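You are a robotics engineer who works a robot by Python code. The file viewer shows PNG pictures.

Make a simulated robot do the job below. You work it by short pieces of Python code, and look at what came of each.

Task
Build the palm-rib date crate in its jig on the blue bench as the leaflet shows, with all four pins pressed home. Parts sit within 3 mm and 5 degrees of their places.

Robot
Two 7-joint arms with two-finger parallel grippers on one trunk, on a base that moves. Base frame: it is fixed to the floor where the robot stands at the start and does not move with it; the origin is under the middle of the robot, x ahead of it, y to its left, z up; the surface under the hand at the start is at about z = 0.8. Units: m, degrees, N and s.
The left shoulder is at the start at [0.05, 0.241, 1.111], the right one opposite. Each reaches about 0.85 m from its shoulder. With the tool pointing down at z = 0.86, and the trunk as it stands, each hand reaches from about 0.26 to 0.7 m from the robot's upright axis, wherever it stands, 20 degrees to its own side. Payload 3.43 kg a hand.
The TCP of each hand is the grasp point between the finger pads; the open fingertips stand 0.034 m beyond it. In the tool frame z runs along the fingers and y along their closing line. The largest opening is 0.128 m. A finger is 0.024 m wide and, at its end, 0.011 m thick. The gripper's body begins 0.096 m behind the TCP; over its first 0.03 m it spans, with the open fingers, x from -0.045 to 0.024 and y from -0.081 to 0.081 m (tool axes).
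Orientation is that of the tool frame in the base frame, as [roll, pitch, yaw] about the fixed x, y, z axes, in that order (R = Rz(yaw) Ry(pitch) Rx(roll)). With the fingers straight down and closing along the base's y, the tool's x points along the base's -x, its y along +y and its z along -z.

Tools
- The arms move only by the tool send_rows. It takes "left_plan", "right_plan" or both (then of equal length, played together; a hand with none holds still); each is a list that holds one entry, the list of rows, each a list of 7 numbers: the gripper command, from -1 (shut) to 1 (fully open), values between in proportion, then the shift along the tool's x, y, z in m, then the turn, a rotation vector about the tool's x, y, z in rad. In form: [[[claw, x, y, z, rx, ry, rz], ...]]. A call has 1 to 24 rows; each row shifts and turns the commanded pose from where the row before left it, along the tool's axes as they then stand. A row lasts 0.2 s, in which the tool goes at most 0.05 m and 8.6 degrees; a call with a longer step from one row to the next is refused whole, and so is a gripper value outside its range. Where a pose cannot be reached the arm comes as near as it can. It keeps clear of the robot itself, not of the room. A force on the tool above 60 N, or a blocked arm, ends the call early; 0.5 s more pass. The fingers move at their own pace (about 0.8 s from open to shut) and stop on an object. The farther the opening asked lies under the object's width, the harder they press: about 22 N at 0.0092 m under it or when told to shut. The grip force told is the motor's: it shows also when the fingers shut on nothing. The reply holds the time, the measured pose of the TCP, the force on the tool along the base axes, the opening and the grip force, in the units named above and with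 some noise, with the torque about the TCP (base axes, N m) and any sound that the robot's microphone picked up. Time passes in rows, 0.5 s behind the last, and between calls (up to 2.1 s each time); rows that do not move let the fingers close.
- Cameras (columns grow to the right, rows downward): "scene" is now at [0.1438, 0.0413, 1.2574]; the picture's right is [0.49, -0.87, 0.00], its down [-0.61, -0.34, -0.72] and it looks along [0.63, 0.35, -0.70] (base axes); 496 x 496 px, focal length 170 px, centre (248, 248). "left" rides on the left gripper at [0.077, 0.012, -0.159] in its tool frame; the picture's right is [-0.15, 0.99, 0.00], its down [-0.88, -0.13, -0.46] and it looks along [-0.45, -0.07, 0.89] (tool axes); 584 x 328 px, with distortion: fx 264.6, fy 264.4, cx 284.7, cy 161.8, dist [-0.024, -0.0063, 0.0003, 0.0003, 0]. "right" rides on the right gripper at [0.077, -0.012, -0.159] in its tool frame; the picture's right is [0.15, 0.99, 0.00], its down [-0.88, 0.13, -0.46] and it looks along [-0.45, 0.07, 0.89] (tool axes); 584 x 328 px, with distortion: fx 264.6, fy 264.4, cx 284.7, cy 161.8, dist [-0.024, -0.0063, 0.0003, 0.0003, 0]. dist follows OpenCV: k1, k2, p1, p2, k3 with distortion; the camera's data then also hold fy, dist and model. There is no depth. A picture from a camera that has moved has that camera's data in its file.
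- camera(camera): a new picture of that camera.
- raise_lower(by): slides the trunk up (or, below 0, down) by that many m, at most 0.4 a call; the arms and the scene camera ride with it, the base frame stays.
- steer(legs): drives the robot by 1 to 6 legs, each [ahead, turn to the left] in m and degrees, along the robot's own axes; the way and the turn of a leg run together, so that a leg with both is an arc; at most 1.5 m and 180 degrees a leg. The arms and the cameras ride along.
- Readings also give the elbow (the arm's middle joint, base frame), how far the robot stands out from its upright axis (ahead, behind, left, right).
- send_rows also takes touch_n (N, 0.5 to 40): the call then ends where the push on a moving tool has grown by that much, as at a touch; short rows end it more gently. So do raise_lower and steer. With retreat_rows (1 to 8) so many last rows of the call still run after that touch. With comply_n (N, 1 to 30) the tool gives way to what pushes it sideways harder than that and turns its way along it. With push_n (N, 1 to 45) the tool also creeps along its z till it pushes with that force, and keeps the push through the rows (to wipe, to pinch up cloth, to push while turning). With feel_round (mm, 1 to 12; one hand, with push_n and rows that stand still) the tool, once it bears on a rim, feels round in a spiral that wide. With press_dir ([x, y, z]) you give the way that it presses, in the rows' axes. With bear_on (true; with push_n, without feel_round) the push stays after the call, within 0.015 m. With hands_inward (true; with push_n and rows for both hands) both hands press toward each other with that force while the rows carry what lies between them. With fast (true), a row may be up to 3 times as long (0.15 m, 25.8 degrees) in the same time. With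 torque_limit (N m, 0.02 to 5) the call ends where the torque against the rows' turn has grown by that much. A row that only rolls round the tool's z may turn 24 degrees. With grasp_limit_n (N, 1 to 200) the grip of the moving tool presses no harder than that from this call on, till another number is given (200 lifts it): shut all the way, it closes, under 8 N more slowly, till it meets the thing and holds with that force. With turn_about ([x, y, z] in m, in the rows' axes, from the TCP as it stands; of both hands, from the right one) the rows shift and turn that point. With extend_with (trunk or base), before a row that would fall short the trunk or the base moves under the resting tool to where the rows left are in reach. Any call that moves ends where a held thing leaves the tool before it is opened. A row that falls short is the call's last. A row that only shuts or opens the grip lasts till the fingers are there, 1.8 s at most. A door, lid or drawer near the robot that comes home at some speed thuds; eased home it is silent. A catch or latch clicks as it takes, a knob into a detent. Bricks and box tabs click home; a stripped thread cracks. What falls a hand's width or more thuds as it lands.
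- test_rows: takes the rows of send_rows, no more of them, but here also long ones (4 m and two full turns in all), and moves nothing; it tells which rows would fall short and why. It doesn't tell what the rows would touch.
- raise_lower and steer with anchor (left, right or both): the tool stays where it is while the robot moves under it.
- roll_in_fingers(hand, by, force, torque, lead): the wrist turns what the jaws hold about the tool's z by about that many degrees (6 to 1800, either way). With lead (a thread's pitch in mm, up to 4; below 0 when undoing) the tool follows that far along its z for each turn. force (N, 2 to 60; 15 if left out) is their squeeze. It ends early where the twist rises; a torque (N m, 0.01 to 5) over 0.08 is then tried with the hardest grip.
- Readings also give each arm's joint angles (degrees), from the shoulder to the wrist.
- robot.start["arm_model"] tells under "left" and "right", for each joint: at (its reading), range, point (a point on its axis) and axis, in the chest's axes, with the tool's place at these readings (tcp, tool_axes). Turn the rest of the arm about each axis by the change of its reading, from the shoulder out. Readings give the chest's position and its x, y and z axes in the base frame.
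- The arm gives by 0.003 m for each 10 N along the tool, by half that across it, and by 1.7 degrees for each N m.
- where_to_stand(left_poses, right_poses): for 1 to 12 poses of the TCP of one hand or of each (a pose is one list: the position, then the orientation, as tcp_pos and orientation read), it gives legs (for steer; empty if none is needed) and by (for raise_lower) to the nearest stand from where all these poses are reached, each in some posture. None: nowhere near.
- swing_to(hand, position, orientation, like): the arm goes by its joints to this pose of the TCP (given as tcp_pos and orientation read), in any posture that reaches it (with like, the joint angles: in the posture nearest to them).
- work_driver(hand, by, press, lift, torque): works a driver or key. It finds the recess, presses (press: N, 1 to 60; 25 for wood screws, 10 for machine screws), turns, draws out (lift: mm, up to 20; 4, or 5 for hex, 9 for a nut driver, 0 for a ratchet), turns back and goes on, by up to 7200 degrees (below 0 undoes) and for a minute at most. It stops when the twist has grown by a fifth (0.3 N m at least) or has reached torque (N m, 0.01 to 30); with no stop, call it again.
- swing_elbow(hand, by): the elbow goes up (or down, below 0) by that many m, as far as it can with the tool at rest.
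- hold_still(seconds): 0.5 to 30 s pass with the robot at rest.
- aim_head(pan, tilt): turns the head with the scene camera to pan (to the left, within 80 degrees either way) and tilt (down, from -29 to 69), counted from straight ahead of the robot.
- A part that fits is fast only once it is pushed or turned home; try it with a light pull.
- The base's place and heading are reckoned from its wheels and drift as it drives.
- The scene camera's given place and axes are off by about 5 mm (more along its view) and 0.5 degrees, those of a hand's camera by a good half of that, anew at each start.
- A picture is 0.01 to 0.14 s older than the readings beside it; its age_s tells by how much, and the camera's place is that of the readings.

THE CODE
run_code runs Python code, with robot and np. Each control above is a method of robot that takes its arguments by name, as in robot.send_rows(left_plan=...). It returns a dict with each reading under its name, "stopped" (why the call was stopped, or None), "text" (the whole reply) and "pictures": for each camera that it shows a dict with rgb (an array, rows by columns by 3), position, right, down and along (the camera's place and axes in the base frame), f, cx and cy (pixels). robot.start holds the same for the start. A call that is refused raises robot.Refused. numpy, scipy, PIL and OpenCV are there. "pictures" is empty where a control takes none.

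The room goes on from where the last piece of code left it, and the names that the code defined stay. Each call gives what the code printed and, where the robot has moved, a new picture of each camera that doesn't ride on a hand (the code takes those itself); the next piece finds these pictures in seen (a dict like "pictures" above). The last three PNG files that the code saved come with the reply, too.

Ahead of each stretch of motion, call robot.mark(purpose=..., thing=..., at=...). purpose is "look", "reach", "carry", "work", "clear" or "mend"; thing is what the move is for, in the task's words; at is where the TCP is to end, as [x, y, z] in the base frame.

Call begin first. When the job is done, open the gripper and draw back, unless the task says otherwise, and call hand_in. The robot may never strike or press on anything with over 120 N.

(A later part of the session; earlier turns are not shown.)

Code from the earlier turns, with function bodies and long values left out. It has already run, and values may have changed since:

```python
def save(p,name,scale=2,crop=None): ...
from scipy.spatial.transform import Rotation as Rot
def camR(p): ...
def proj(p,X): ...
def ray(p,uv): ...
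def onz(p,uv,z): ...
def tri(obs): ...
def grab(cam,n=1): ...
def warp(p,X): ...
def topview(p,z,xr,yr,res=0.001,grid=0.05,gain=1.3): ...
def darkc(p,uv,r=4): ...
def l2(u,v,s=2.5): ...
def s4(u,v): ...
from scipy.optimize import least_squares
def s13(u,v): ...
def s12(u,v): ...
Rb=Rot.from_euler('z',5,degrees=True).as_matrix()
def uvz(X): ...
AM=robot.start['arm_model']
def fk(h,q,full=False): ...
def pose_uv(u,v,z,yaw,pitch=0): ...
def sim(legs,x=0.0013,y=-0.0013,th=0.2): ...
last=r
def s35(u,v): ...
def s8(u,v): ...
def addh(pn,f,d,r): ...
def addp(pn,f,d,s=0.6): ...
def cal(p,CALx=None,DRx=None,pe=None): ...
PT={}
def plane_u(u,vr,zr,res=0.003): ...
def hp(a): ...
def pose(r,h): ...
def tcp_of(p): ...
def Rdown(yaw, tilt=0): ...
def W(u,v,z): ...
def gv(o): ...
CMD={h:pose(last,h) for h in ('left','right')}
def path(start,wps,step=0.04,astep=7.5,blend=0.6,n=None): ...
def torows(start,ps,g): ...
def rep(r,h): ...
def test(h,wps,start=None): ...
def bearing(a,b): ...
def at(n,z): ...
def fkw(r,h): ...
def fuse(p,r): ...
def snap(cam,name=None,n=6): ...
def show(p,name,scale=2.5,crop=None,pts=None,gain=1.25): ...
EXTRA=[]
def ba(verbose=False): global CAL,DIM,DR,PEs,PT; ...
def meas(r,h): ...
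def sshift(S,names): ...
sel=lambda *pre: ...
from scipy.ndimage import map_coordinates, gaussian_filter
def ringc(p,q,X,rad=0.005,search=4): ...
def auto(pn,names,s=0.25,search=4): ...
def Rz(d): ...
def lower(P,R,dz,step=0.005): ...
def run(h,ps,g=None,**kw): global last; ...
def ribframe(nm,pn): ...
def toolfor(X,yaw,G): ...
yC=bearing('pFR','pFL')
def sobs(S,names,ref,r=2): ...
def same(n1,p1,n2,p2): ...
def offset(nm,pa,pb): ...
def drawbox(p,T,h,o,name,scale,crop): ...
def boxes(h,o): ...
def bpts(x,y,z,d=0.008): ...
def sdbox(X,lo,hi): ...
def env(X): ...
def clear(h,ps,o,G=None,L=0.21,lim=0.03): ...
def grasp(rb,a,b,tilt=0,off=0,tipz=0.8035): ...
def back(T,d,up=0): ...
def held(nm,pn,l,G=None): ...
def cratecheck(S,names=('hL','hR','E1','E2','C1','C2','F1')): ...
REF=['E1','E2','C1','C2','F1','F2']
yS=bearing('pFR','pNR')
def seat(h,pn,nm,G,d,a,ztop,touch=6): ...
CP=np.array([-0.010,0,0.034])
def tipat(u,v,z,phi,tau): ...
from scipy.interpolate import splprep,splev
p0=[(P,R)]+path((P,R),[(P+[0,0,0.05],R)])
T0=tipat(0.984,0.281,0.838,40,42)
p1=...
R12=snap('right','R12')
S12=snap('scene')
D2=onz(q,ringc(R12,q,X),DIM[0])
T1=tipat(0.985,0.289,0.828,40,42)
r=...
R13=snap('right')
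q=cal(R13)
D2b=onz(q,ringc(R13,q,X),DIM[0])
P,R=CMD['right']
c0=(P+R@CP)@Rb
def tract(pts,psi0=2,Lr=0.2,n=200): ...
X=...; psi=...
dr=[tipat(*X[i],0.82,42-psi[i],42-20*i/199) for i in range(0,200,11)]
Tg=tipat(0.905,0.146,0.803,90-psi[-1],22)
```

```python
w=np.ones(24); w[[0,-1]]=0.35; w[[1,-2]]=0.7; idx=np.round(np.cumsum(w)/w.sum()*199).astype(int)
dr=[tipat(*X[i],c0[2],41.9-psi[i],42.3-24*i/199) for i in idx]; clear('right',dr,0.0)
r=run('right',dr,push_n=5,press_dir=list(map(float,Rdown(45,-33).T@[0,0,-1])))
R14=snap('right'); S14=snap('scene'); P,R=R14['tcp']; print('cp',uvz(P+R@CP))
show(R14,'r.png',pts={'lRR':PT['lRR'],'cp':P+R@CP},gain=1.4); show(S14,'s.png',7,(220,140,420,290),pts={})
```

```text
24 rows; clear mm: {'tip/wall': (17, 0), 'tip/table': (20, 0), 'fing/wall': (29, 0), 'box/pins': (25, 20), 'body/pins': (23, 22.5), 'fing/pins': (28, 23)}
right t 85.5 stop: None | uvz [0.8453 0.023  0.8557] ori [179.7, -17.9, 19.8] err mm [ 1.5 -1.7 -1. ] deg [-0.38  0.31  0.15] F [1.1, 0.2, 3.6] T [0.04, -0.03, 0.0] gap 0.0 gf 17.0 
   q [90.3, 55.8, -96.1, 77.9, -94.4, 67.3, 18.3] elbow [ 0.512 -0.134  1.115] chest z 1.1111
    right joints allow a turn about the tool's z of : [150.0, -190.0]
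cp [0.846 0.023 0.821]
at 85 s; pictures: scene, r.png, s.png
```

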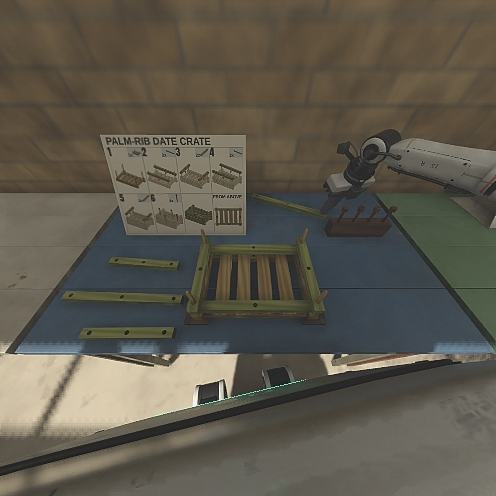

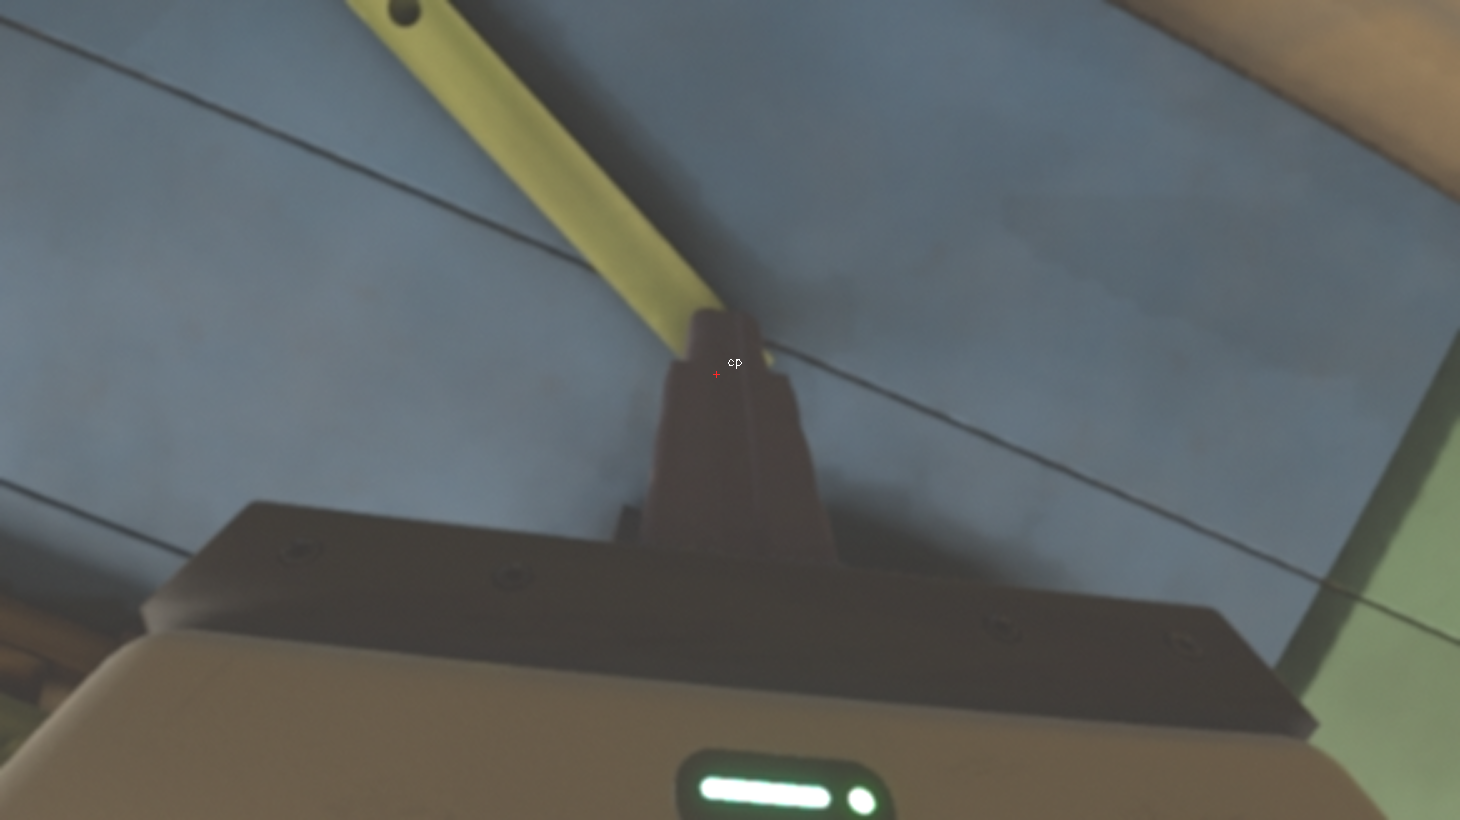

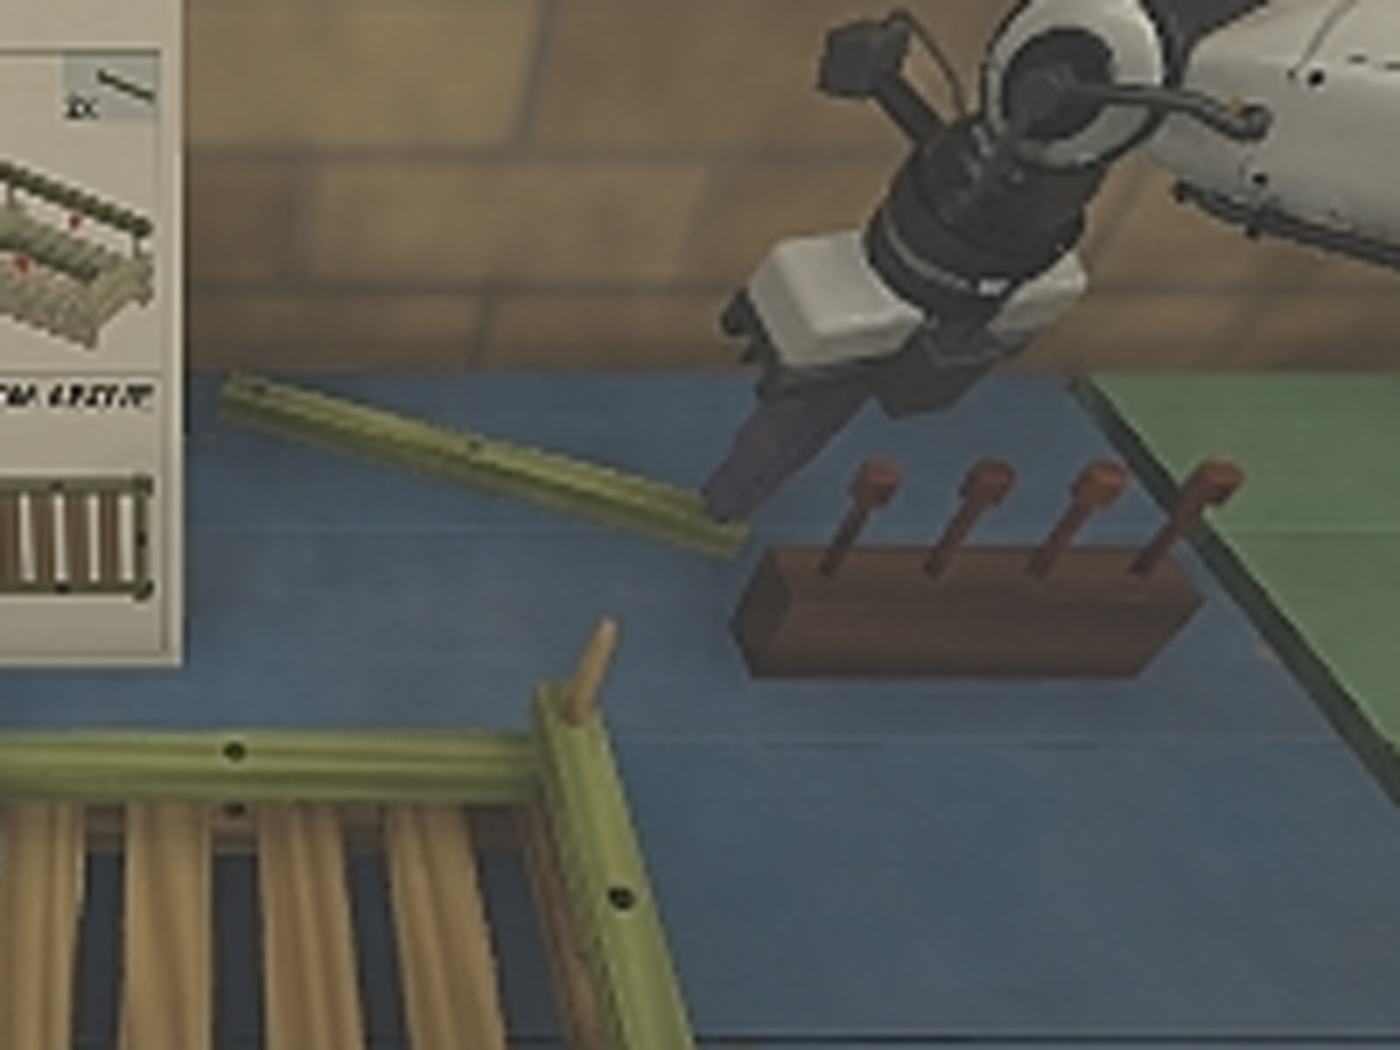

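```python
def edges(p,c,yaw,ss,z):
    q=cal(p); a=np.asarray(p['rgb'],float); g=gaussian_filter((a[...,1]-a[...,2])/(a[...,1]+a[...,2]+10),0.6)
    d=Rz(yaw)[:,0]; n=Rz(yaw)[:,1]; ts=np.linspace(-0.025,0.025,201); out=[]
    for s in ss:
        v=map_coordinates(g,proj(q,np.r_[c[:2],z]+s*d+ts[:,None]*n).T[::-1],order=1); m=v>(v.max()+np.median(np.r_[v[:20],v[-20:]]))/2
        out.append((ts[m].min(),ts[m].max()))
    out=np.array(out); k=np.polyfit(ss,out.mean(1),1); print('width',np.round(np.diff(out).mean(),4),'fit',k)
    return np.r_[c[:2],z]+k[1]*n,yaw+np.degrees(k[0])
q=cal(R14); c=onz(q,l2(404,11),DIM[0]); c,yD=edges(R14,c,67,np.linspace(-0.1,-0.02,9),DIM[0]); print(c@Rb,yD)
qs=cal(S14); f=lambda u,v:np.array([220+(u+.5)/7-.5,140+(v+.5)/7-.5])
a,b=[onz(qs,darkc(S14,f(*x),2),DIM[0]) for x in ((474,445),(257,390))]; print(a@Rb,b@Rb,np.degrees(np.arctan2(*(b-a)[1::-1])),np.linalg.norm(a-b))
for k,s in (('1',1),('2',0),('3',-1)): PT['X'+k]=c+Rz(yD)[:,0]*0.135*s
TD,GD=grasp('X','X1','X3',tilt=-22,off=-0.005,tipz=0.8035)
P,R=CMD['right']
p1=path((P,R),[(P+[0,0,0.025],R),back(TD,0.02,0.03),TD],step=0.025,astep=7,blend=0.4); clear('right',p1,0.046)
p2=path(TD,[(TD[0]+W(-0.04,-0.01,0.15),TD[1]),toolfor(W(0.73,0.17,0.982),yD+12,GD),toolfor(at('hF',0.982),yC,GD),toolfor(at('hF',0.965),yC,GD)],step=0.033,blend=0.5); clear('right',p2,0.022,GD,L=0.31)
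clear('right',[toolfor(at('hF',0.90),yC,GD)],0.046)
test('right',p1[::2]+[TD]+p2[::2]+[toolfor(at('hF',0.90),yC,GD)])
```

```text
width 0.0228 fit [ 0.055625   -0.00075972]
[0.91274689 0.15121309 0.8202265 ] 70.1870777354152
[0.91463752 0.15088923 0.8202265 ] [0.97159187 0.27318564 0.8202265 ] 70.02825366841489 0.13490815163196876
12 rows; clear mm: {'tip/table': (4, 11)}
16 rows; clear mm: {'tip/table': (20, 0), 'rib/table': (17, 0), 'rib/leaf': (11, 7), 'rib/pins': (24, 3.5), 'rib/posts': (11, 15)}
1 rows; clear mm: {'tip/crate': (2, 0)}
every row is in reach
at 85 s; pictures: scene
```

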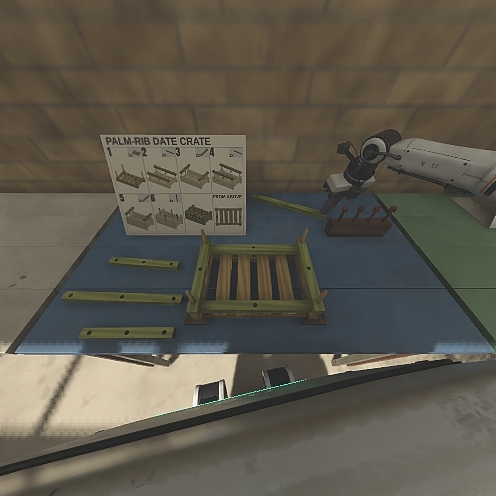

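```python
robot.mark(purpose='reach',thing='third long palm rib',at=list(TD[0]))
r=run('right',p1+[p1[-1]]*2,[-1]+[gv(0.046)]*len(p1)+[-1])
R15=snap('right','R15'); S15=snap('scene'); held('d','R15',1,GD)
show(R15,'r.png',pts=sel('d','n')); show(S15,'s.png',7,(220,140,420,290),pts=sel('d'))
```

```text
right t 89.3 stop: None | uvz [0.9063 0.1362 0.8382] ori [-179.9, -21.8, 69.9] err mm [-0.2 -1.5 -1.3] deg [-0.14  0.17 -0.25] F [-0.3, -0.8, -0.5] T [-0.02, -0.01, 0.0] gap 0.0217 gf 22.2 
   q [83.3, 29.9, -85.8, 37.7, -77.3, 71.7, -50.9] elbow [ 0.577 -0.014  1.076] chest z 1.1111
    left_mean force : [-0.02, -0.02, -0.08]
    right_mean force : [0.16, 0.29, -0.2]
    right joints allow a turn about the tool's z of : [220.0, -120.0]
at 89 s; pictures: scene, r.png, s.png
```

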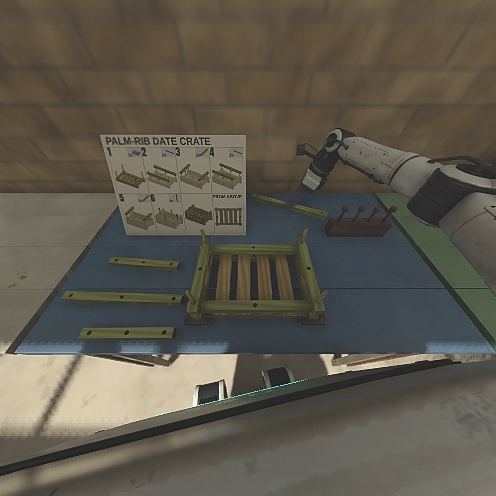

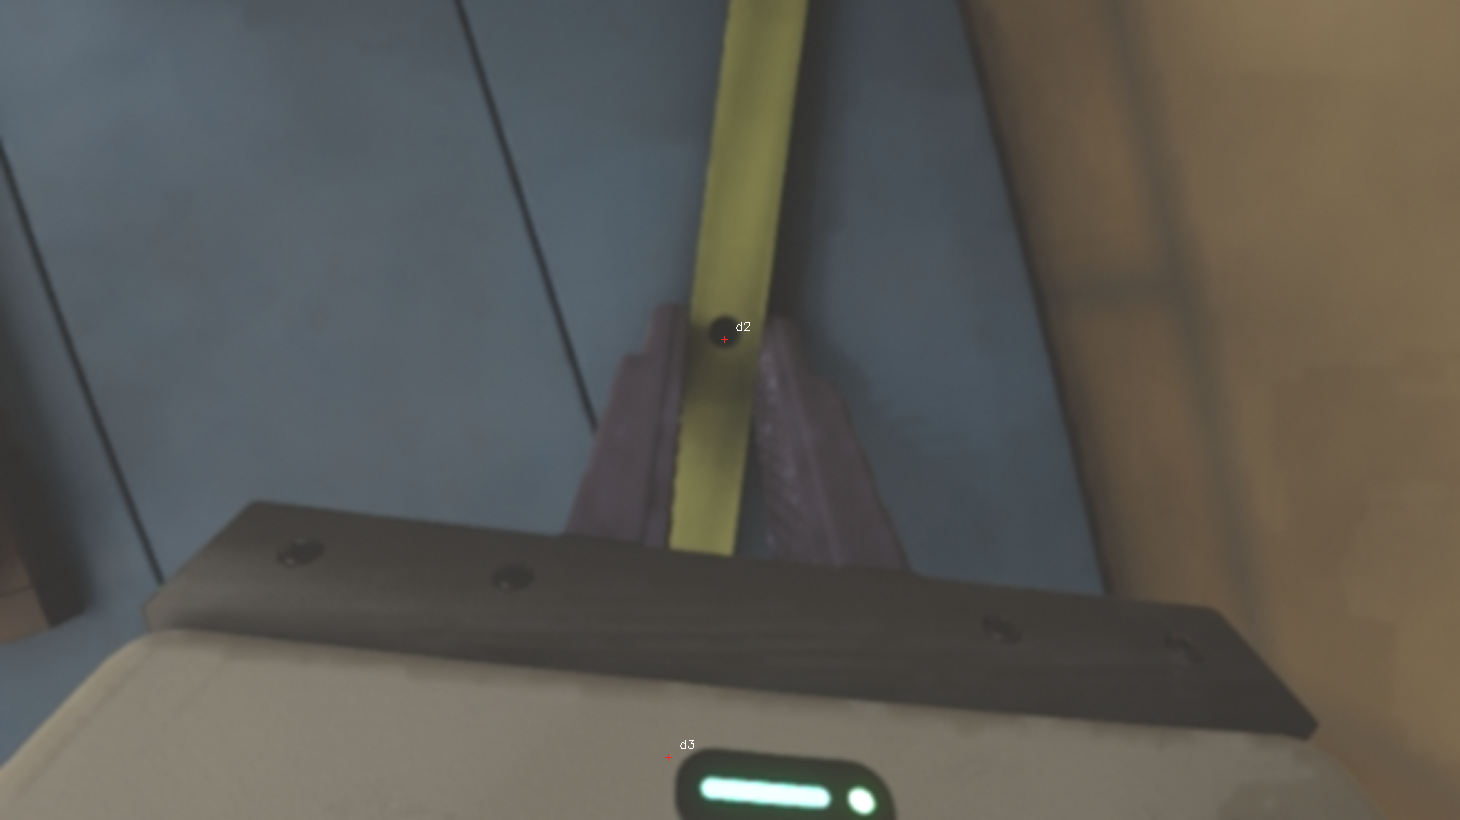

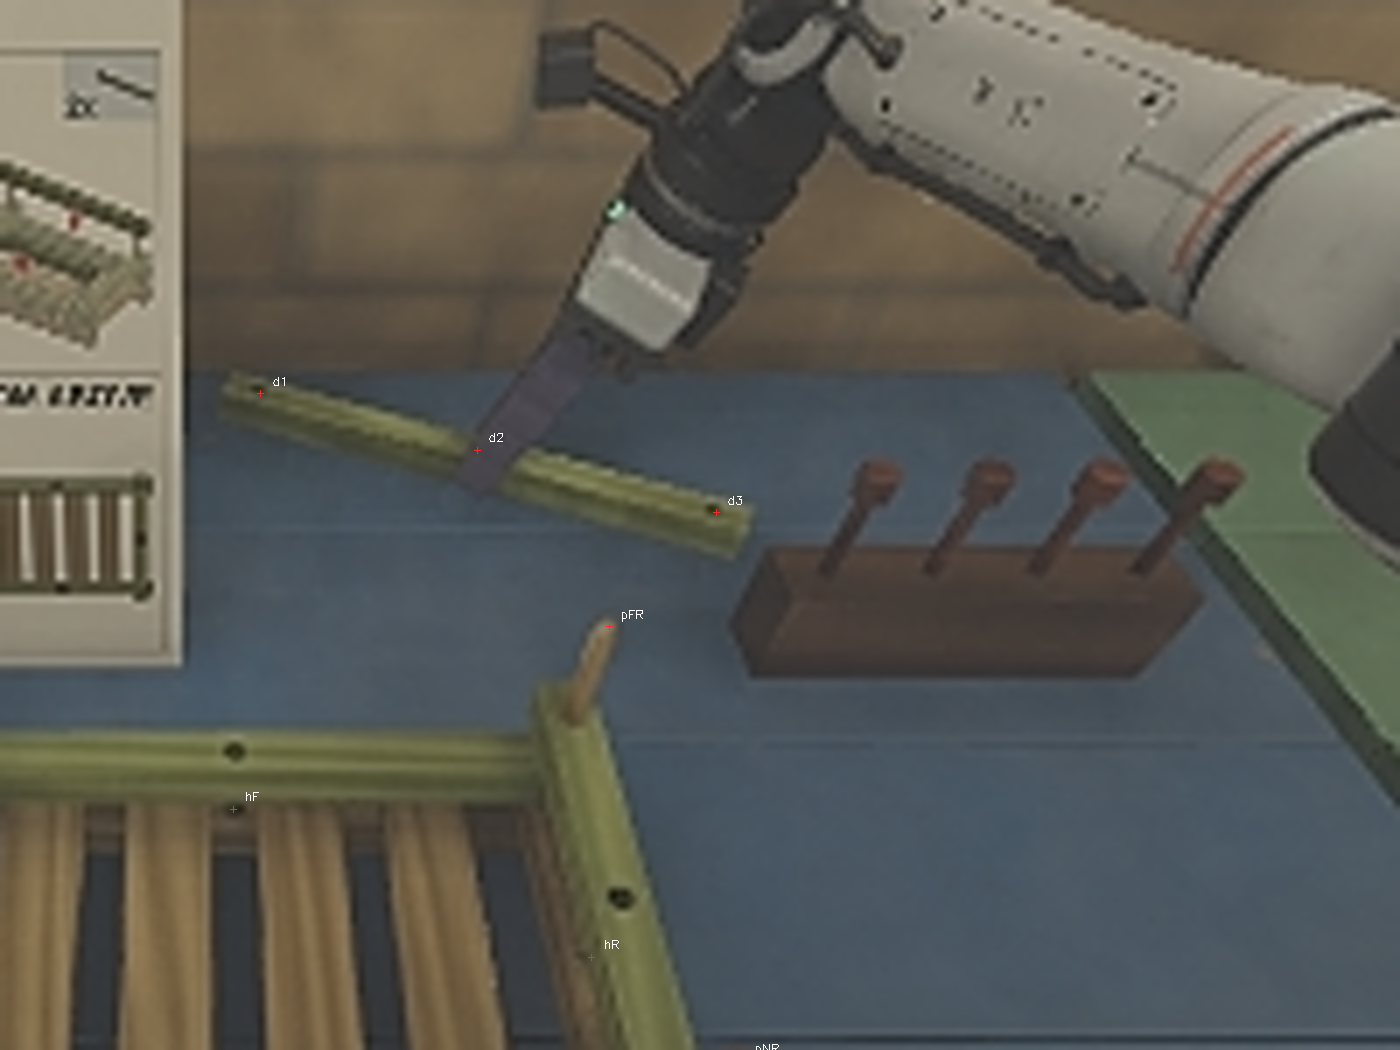

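```python
auto('R15',['d2'],search=5); sobs(S15,['d1','d3'],REF)
EXTRA.append(lambda Q,d:[(Q['d3'][2]-d[0])/0.0003,(Q['d1'][2]-d[0])/0.0003])
ba(); yC=bearing('pFR','pFL')
Gd=ribframe('d','R15'); CMD['right']=R15['tcp']; P,R=CMD['right']
robot.mark(purpose='carry',thing='third long palm rib',at=list(toolfor(at('hF',0.90),yC,Gd)[0]))
p2=path((P,R),[(P+W(-0.04,-0.01,0.15),R),toolfor(W(0.72,0.155,0.982),yD+12,Gd),toolfor(at('hF',0.982),yC,Gd),toolfor(at('hF',0.965),yC,Gd)],step=0.033,blend=0.5); clear('right',p2,0.022,Gd,L=0.31)
r=run('right',p2)
R16=snap('right','R16'); S16=snap('scene'); held('dd','R16',1,Gd)
show(R16,'r.png',pts=sel('dd','C','F','E')); show(S16,'s.png',6,(150,160,390,340),pts=sel('dd'))
```

```text
R15 d2 [289.5 132.4] [ 0.2 -2.7]; 
scene shift [-0.05  0.  ] [-0.      0.     -0.0001]
d1 [-0.48 -0.76]
d3 [-0.64 -0.47]
cost 68.3 n 320 dim [0.8197 0.2702 0.1698 0.9327] [1.17 0.3  0.25 1.25]
scene [ -2.4  -2.2   7.1 -13.6  -5.4  -2.7] [0.7 0.9 1.1 1.2 1.2 1.1]
left [-0.4 -2.4  2.5 -1.4 -0.6 -2. ] [0.8 1.1 1.2 1.9 1.3 1.3]
right [-2.2  1.  -5.2 -1.7  1.7 -5. ] [0.2 0.6 1.1 1.2 0.9 0.9]
hF [0.6543 0.2981 0.8201] [0.4 0.3 1.3]
hL [0.5707 0.4339 0.8398] [0.4 0.3 1.2]
hN [0.4846 0.2996 0.8202] [0.4 0.3 1.3]
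hR [0.5683 0.1637 0.8398] [0.4 0.3 1.2]
crate yaw 94.49374239675531
rib in tool [ 9.4  0.  23.1] [  0.  -21.8  -0. ]
16 rows; clear mm: {'tip/table': (19, 0), 'rib/table': (17, 0), 'rib/leaf': (19, 6.5), 'rib/pins': (23, 3.5), 'rib/posts': (11, 15)}
right t 92.8 stop: None | uvz [0.6516 0.2802 0.9837] ori [179.9, -22.0, 94.9] err mm [-2.6 -0.6  0.7] deg [ 0.2  -0.09  0.37] F [-0.5, 0.5, -0.4] T [-0.02, -0.03, 0.0] gap 0.0217 gf 21.9 
   q [98.5, 44.0, -83.8, 106.2, -74.5, 78.7, -16.9] elbow [ 0.547 -0.082  1.149] chest z 1.1108
    right joints allow a turn about the tool's z of : [220.0, -150.0]
at 93 s; pictures: scene, r.png, s.png
```

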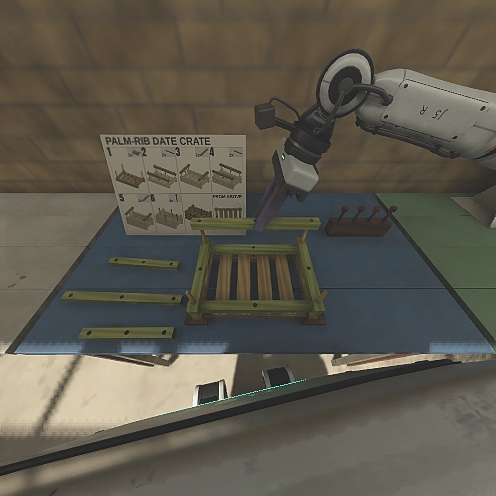

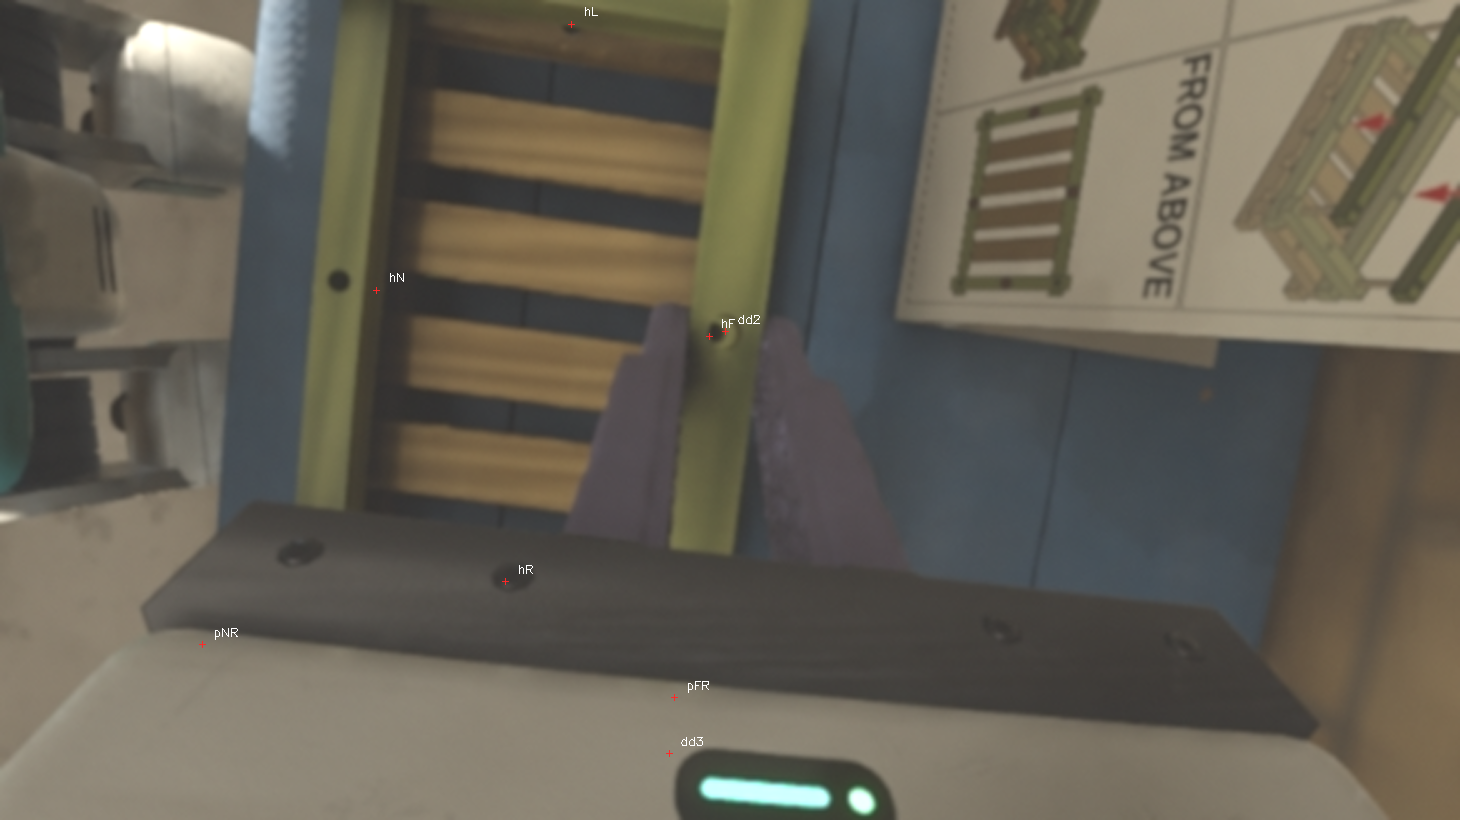

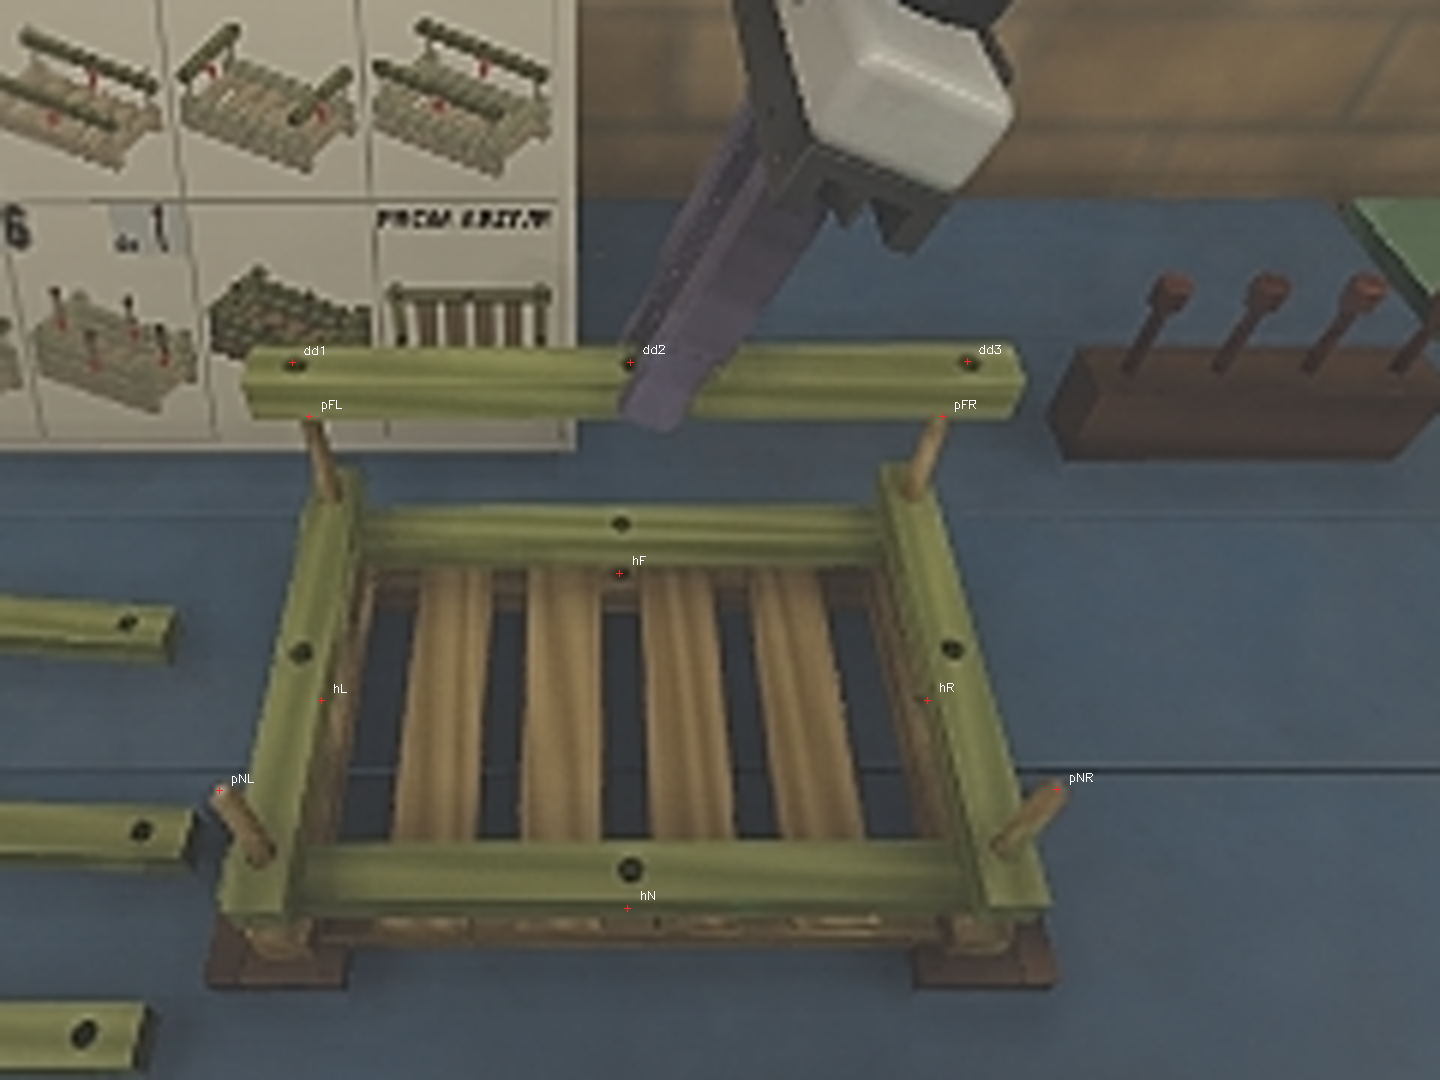

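```python
same('d','R15','dd','R16'); sobs(S16,['dd1','dd3'],REF)
PT['mN']=PT['hN']+[0,0,0.04]; auto('R16',['mN'],search=3); sobs(S16,['mN'],REF)
ba(); d,a=offset('dd','pFL','pFR'); print('mN',PT['mN']@Rb)
r=seat('right','R16','dd',Gd,d,a,PT['hR'][2]+0.06)
S=snap('scene'); show(S,'s.png',6,(150,160,390,340),pts={}); R17=snap('right'); show(R17,'r.png',pts={})
```

```text
slip px [ 0.7 -1. ]
scene shift [-0.08 -0.04] [ 0.0001 -0.0002 -0.0004]
dd1 [0.35 0.39]
dd3 [0.2  0.38]
R16 mN [135.2 111.9] [ 0.9 -0.8]; 
scene shift [-0.08 -0.04] [ 0.0001 -0.0002 -0.0004]
mN [-0.17  0.1 ]
cost 69.1 n 326 dim [0.82   0.2702 0.1698 0.933 ] [1.01 0.3  0.25 1.1 ]
scene [ -2.4  -2.5   6.9 -13.5  -5.4  -2.6] [0.6 0.8 1.  1.2 1.2 1.1]
left [-0.3 -2.3  2.2 -1.4 -0.6 -1.9] [0.8 1.1 1.1 1.9 1.3 1.3]
right [-2.2  1.2 -5.5 -1.7  1.7 -4.9] [0.2 0.5 0.9 1.2 0.9 0.9]
hF [0.6544 0.2981 0.8204] [0.4 0.3 1.1]
hL [0.5707 0.4339 0.8401] [0.4 0.3 1. ]
hN [0.4847 0.2996 0.8205] [0.4 0.3 1.1]
hR [0.5683 0.1637 0.8401] [0.4 0.3 1. ]
crate yaw 94.49744085708193
dd1 pFL [-3.6 -1.6 32.6]
dd3 pFR [-2.  -1.6 31.7]
corr [2.8 1.6 0. ] -0.34
mN [0.4848802  0.30004303 0.85938633]
right t 95.9 stop: None | uvz [0.6561 0.2825 0.9175] ori [-179.9, -21.7, 94.4] err mm [1.6 1.1 0.5] deg [-0.1   0.09 -0.07] F [0.3, 0.3, 3.1] T [0.09, 0.03, 0.0] gap 0.0217 gf 21.9 
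   q [92.8, 44.3, -88.7, 107.3, -80.6, 71.7, -17.6] elbow [ 0.547 -0.088  1.125] chest z 1.1111
    right joints allow a turn about the tool's z of : [190.0, -150.0]
at 96 s; pictures: scene, s.png, r.png
```

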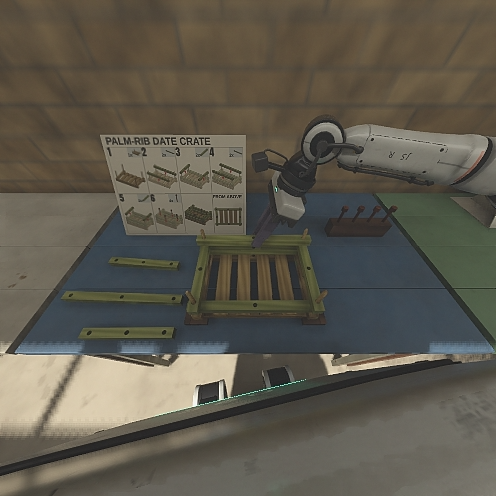

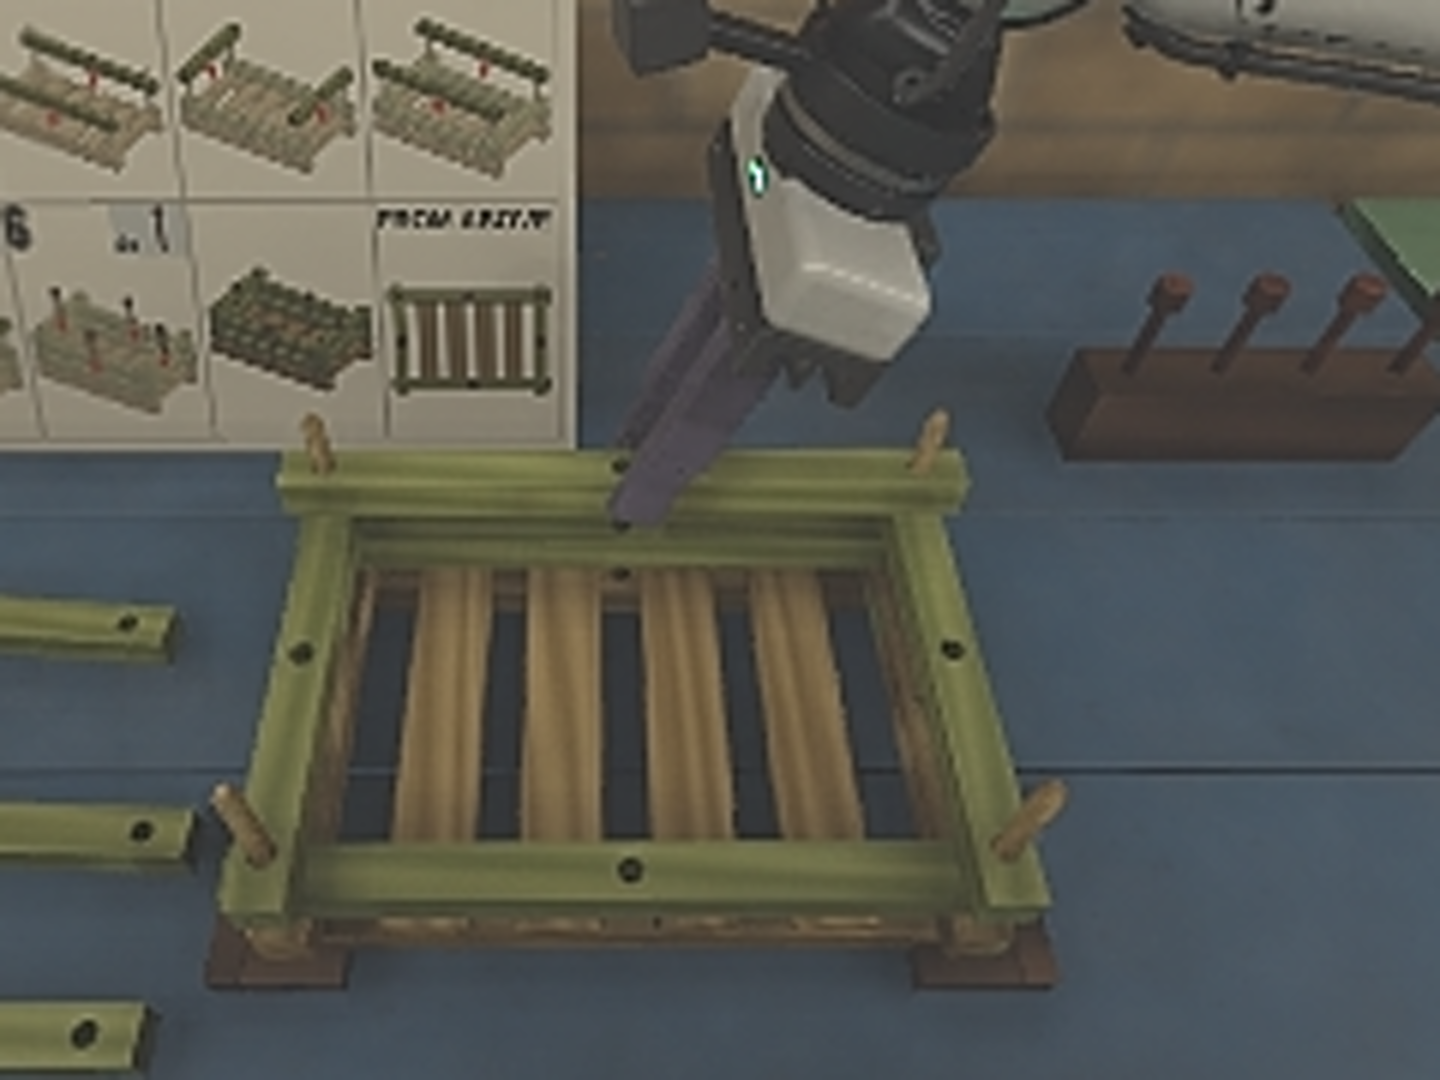

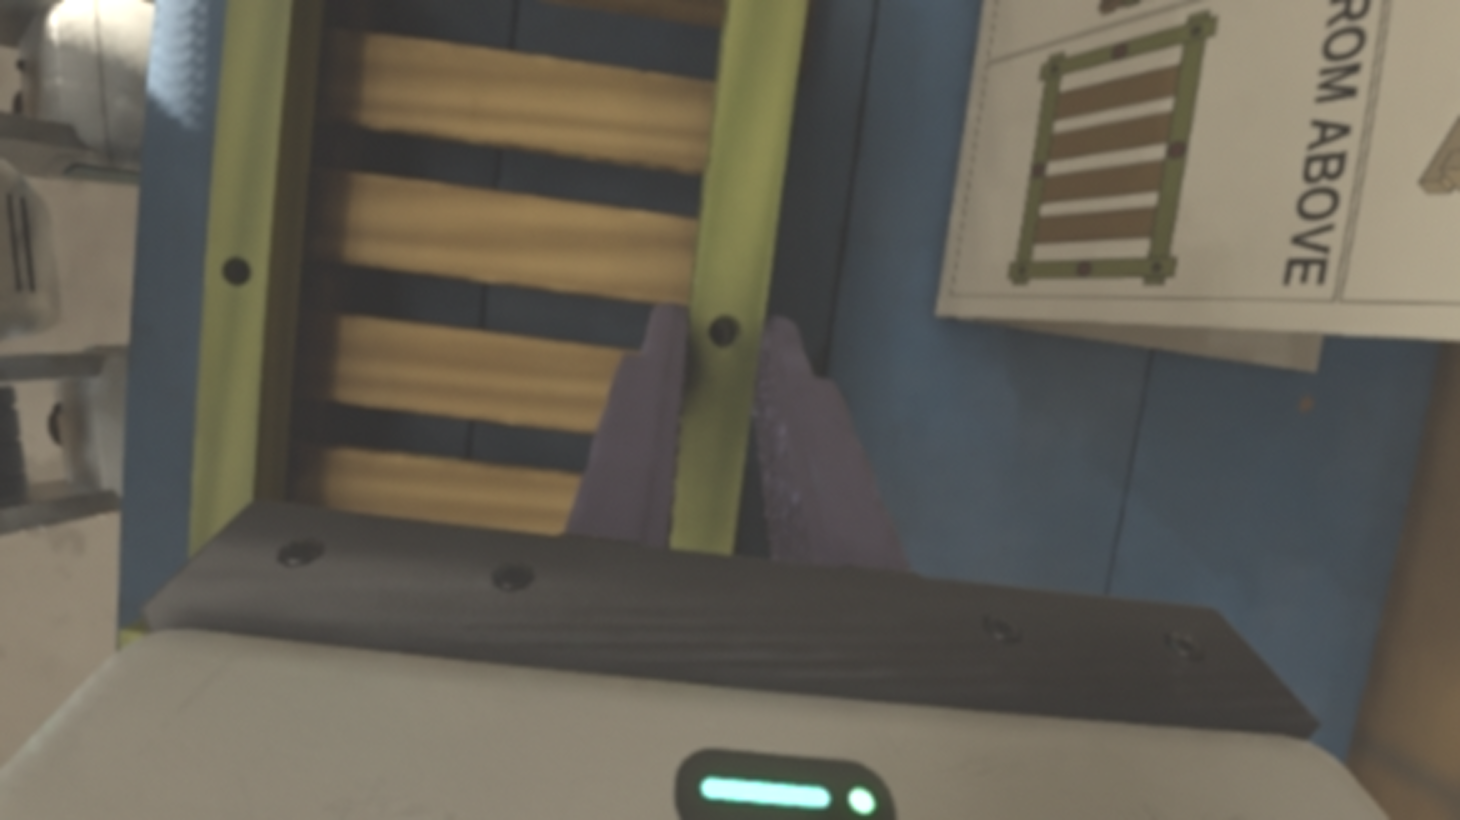

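```python
CRH=0.90
TC,GC=grasp('C','C3','C1',tipz=0.8045); TE,GE=grasp('E','E3','E1',tipz=0.8045); TF,GF=grasp('F','F3','F1',tipz=0.8045)
CMD['left']=meas(last,'left')
pl=path(CMD['left'],[back(TC,0.12),TC],step=0.035,astep=7.5); clear('left',pl,0.05); clear('left',[TF],0.05)
up=lambda T:back(T,0.15)
test('left',[up(TC),TC,up(TC),toolfor(at('hN',0.98),yC,GC),toolfor(at('hN',0.90),yC,GC),toolfor(at('hN',0.98),yC,GC),up(TF),TF,up(TF),toolfor(at('hR',0.98),yS,GF),toolfor(at('hR',0.92),yS,GF),toolfor(at('hR',0.98),yS,GF),up(TE),TE,up(TE),toolfor(at('hL',0.98),yS,GE),toolfor(at('hL',0.92),yS,GE)])
test('right',[(at('n1',0.99),Rdown(95)),(at('n1',0.92),Rdown(95)),(at('n4',0.92),Rdown(95)),(at('n4',1.06),Rdown(95)),(at('hN',1.06),Rdown(95)),(at('hN',0.935),Rdown(95)),(at('hL',1.06),Rdown(95)),(at('hL',0.95),Rdown(95)),(at('hR',1.06),Rdown(95)),(at('hR',0.95),Rdown(95))])
print({k:uvz(v) for k,v in PT.items() if k[0]=='n'})
```

```text
19 rows; clear mm: {'tip/table': (4, 18)}
1 rows; clear mm: {'tip/table': (5, 0)}
left hand would fall short: row 4, 5, 6, 7, 10, 11, 12, 13, 16, 17 (row 4: joint 1, 2 at its end (1 is at the shoulder); short by 0.155 m and 1.0 degrees; another posture of the arm reaches the last pose; with extend_with the robot looks for a place from which the rows are in reach)
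every row is in reach
{'n1': array([0.771, 0.007, 0.909]), 'n2': array([ 0.768, -0.039,  0.911]), 'n3': array([ 0.768, -0.089,  0.911]), 'n4': array([ 0.765, -0.138,  0.914])}
at 96 s; pictures: scene
```

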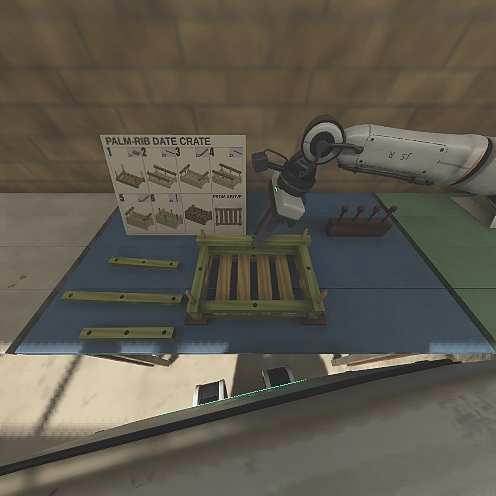

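```python
CH=(np.array(last['chest position']),Rot.from_matrix(np.array(last['chest axes']).T).as_matrix())
def fkq(h,q):
    P,R,pts=fk(h,q,True); return CH[0]+CH[1]@P,CH[1]@R,[CH[0]+CH[1]@p for p in pts]
def ik(h,T,q0,ez=None):
    rg=np.array(AM[h]['range']); q0=np.clip(q0,rg[:,0]+2.1,rg[:,1]-2.1)
    def f(q):
        P,R,pts=fkq(h,q); e=[(P-T[0])*1000,Rot.from_matrix(R@T[1].T).as_rotvec()*300,(q-q0)*0.003]
        if ez: e.append([(pts[3][2]-ez)*50])
        return np.concatenate(e)
    s=least_squares(f,q0,bounds=(rg[:,0]+2,rg[:,1]-2)); return s.x,np.linalg.norm(s.fun[:6])
q0=np.array(last['left_joint angles']); TU=back(TC,0.13)
for ez in (1.14,1.2,1.26):
  for seed in ([100,60,95,110,90,-90,-50],[100,60,-95,110,90,-90,-50]):
    q,e=ik('left',TU,seed,ez); print(ez,np.round(q),round(e,2),uvz(fkq('left',q)[2][3]))
    if e<1:
        for s in (0.2,0.4,0.6,0.8):
            P,R,pts=fkq('left',q0+s*(q-q0)); print('     ',uvz(P),uvz(R[:,2]),uvz(pts[3]))
```

```text
1.14 [149. -21. 145. 113.  43.  61.  27.] 40.41 [0.379 0.478 1.355]
1.14 [ 100.   63.  -83.  117.  101. -102.  -47.] 0.0 [0.308 0.84  1.14 ]
      [0.44  0.855 1.05 ] [ 0.03  -0.115 -0.993] [0.145 0.839 1.209]
      [0.444 0.824 0.993] [ 0.036 -0.233 -0.972] [0.146 0.853 1.146]
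      [0.476 0.761 0.96 ] [ 0.008 -0.283 -0.959] [0.187 0.86  1.104]
      [0.508 0.692 0.956] [-0.022 -0.209 -0.978] [0.249 0.856 1.1  ]
1.2 [149. -21. 145. 113.  43.  61.  27.] 40.41 [0.379 0.478 1.355]
1.2 [ 125.   61. -114.  117.  108.  -90.  -50.] 0.0 [0.292 0.833 1.2  ]
      [0.441 0.856 1.043] [ 0.068 -0.151 -0.986] [0.137 0.839 1.204]
      [0.457 0.811 0.982] [ 0.093 -0.309 -0.947] [0.144 0.854 1.138]
      [0.498 0.732 0.955] [ 0.053 -0.37  -0.927] [0.196 0.86  1.107]
      [0.523 0.662 0.957] [-0.002 -0.266 -0.964] [0.258 0.854 1.13 ]
1.26 [149. -21. 145. 113.  43.  61.  27.] 40.41 [0.379 0.478 1.355]
1.26 [ 145.   54. -138.  117.  116.  -78.  -55.] 0.0 [0.282 0.81  1.26 ]
      [0.446 0.851 1.032] [ 0.106 -0.208 -0.972] [0.134 0.841 1.194]
      [0.48  0.784 0.97 ] [ 0.137 -0.41  -0.902] [0.154 0.856 1.125]
      [0.525 0.683 0.953] [ 0.063 -0.471 -0.88 ] [0.221 0.86  1.109]
      [0.537 0.619 0.956] [-0.012 -0.318 -0.948] [0.28  0.845 1.164]
at 96 s; pictures: none, as the robot has not moved
```

```python
P,R=CMD['right']
robot.mark(purpose='clear',thing='third long palm rib',at=list(at('n1',0.97)))
ps=[(P,R)]+path((P,R),[(P+[0,0,0.075],R),(at('n1',1.0),Rdown(95)),(at('n1',0.97),Rdown(95))],step=0.04); clear('right',ps[2:],0.046)
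r=run('right',ps,gv(0.046))
R18=snap('right','R18')
robot.mark(purpose='reach',thing='fourth long palm rib',at=list(TC[0]))
TU=back(TC,0.13); q,e=ik('left',TU,[100,60,-95,110,90,-90,-50],1.17); print(q)
r=robot.swing_to(hand='left',position=list(map(float,TU[0])),orientation=list(map(float,Rot.from_matrix(TU[1]).as_euler('xyz',degrees=True))),like=list(map(float,q))); last=r
CMD['left']=TU; rep(r,'left'); CMD['left']=meas(r,'left')
L3=snap('left','L3')
show(R18,'r.png',pts=sel('n')); show(L3,'l.png',pts=sel('C','E','F'))
```

```text
11 rows; clear mm: {'tip/posts': (27, 3.5), 'tip/pins': (23, 10)}
right t 99.6 stop: None | uvz [0.7696 0.0051 0.9686] ori [-179.8, 0.2, 94.9] err mm [-1.9 -1.7 -1.4] deg [-0.2  0.2 -0.1] F [0.4, -0.2, 0.4] T [0.0, -0.03, 0.01] gap 0.0454 gf 0.0 
   q [102.5, 54.9, -91.8, 76.5, -85.0, 100.2, -58.2] elbow [ 0.51  -0.135  1.151] chest z 1.1109
    right joints allow a turn about the tool's z of : [230.0, -110.0]
[113.03571577  63.14579341 -98.87423418 117.48203095 104.58598043
 -95.65627143 -47.97178141]
left t 103.9 stop: None | uvz [0.5262 0.6418 0.9692] ori [179.9, 0.1, 92.5] err mm [ 0.8 -1.   0.7] deg [-0.1  -0.1   0.01] F [0.9, 0.3, -0.1] T [-0.01, 0.01, -0.02] gap 0.128 gf 0.1 
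   q [109.9, 63.4, -95.0, 117.5, 103.8, -97.1, -47.6] elbow [0.301 0.837 1.164] chest z 1.1108
at 104 s; pictures: scene, r.png, l.png
```

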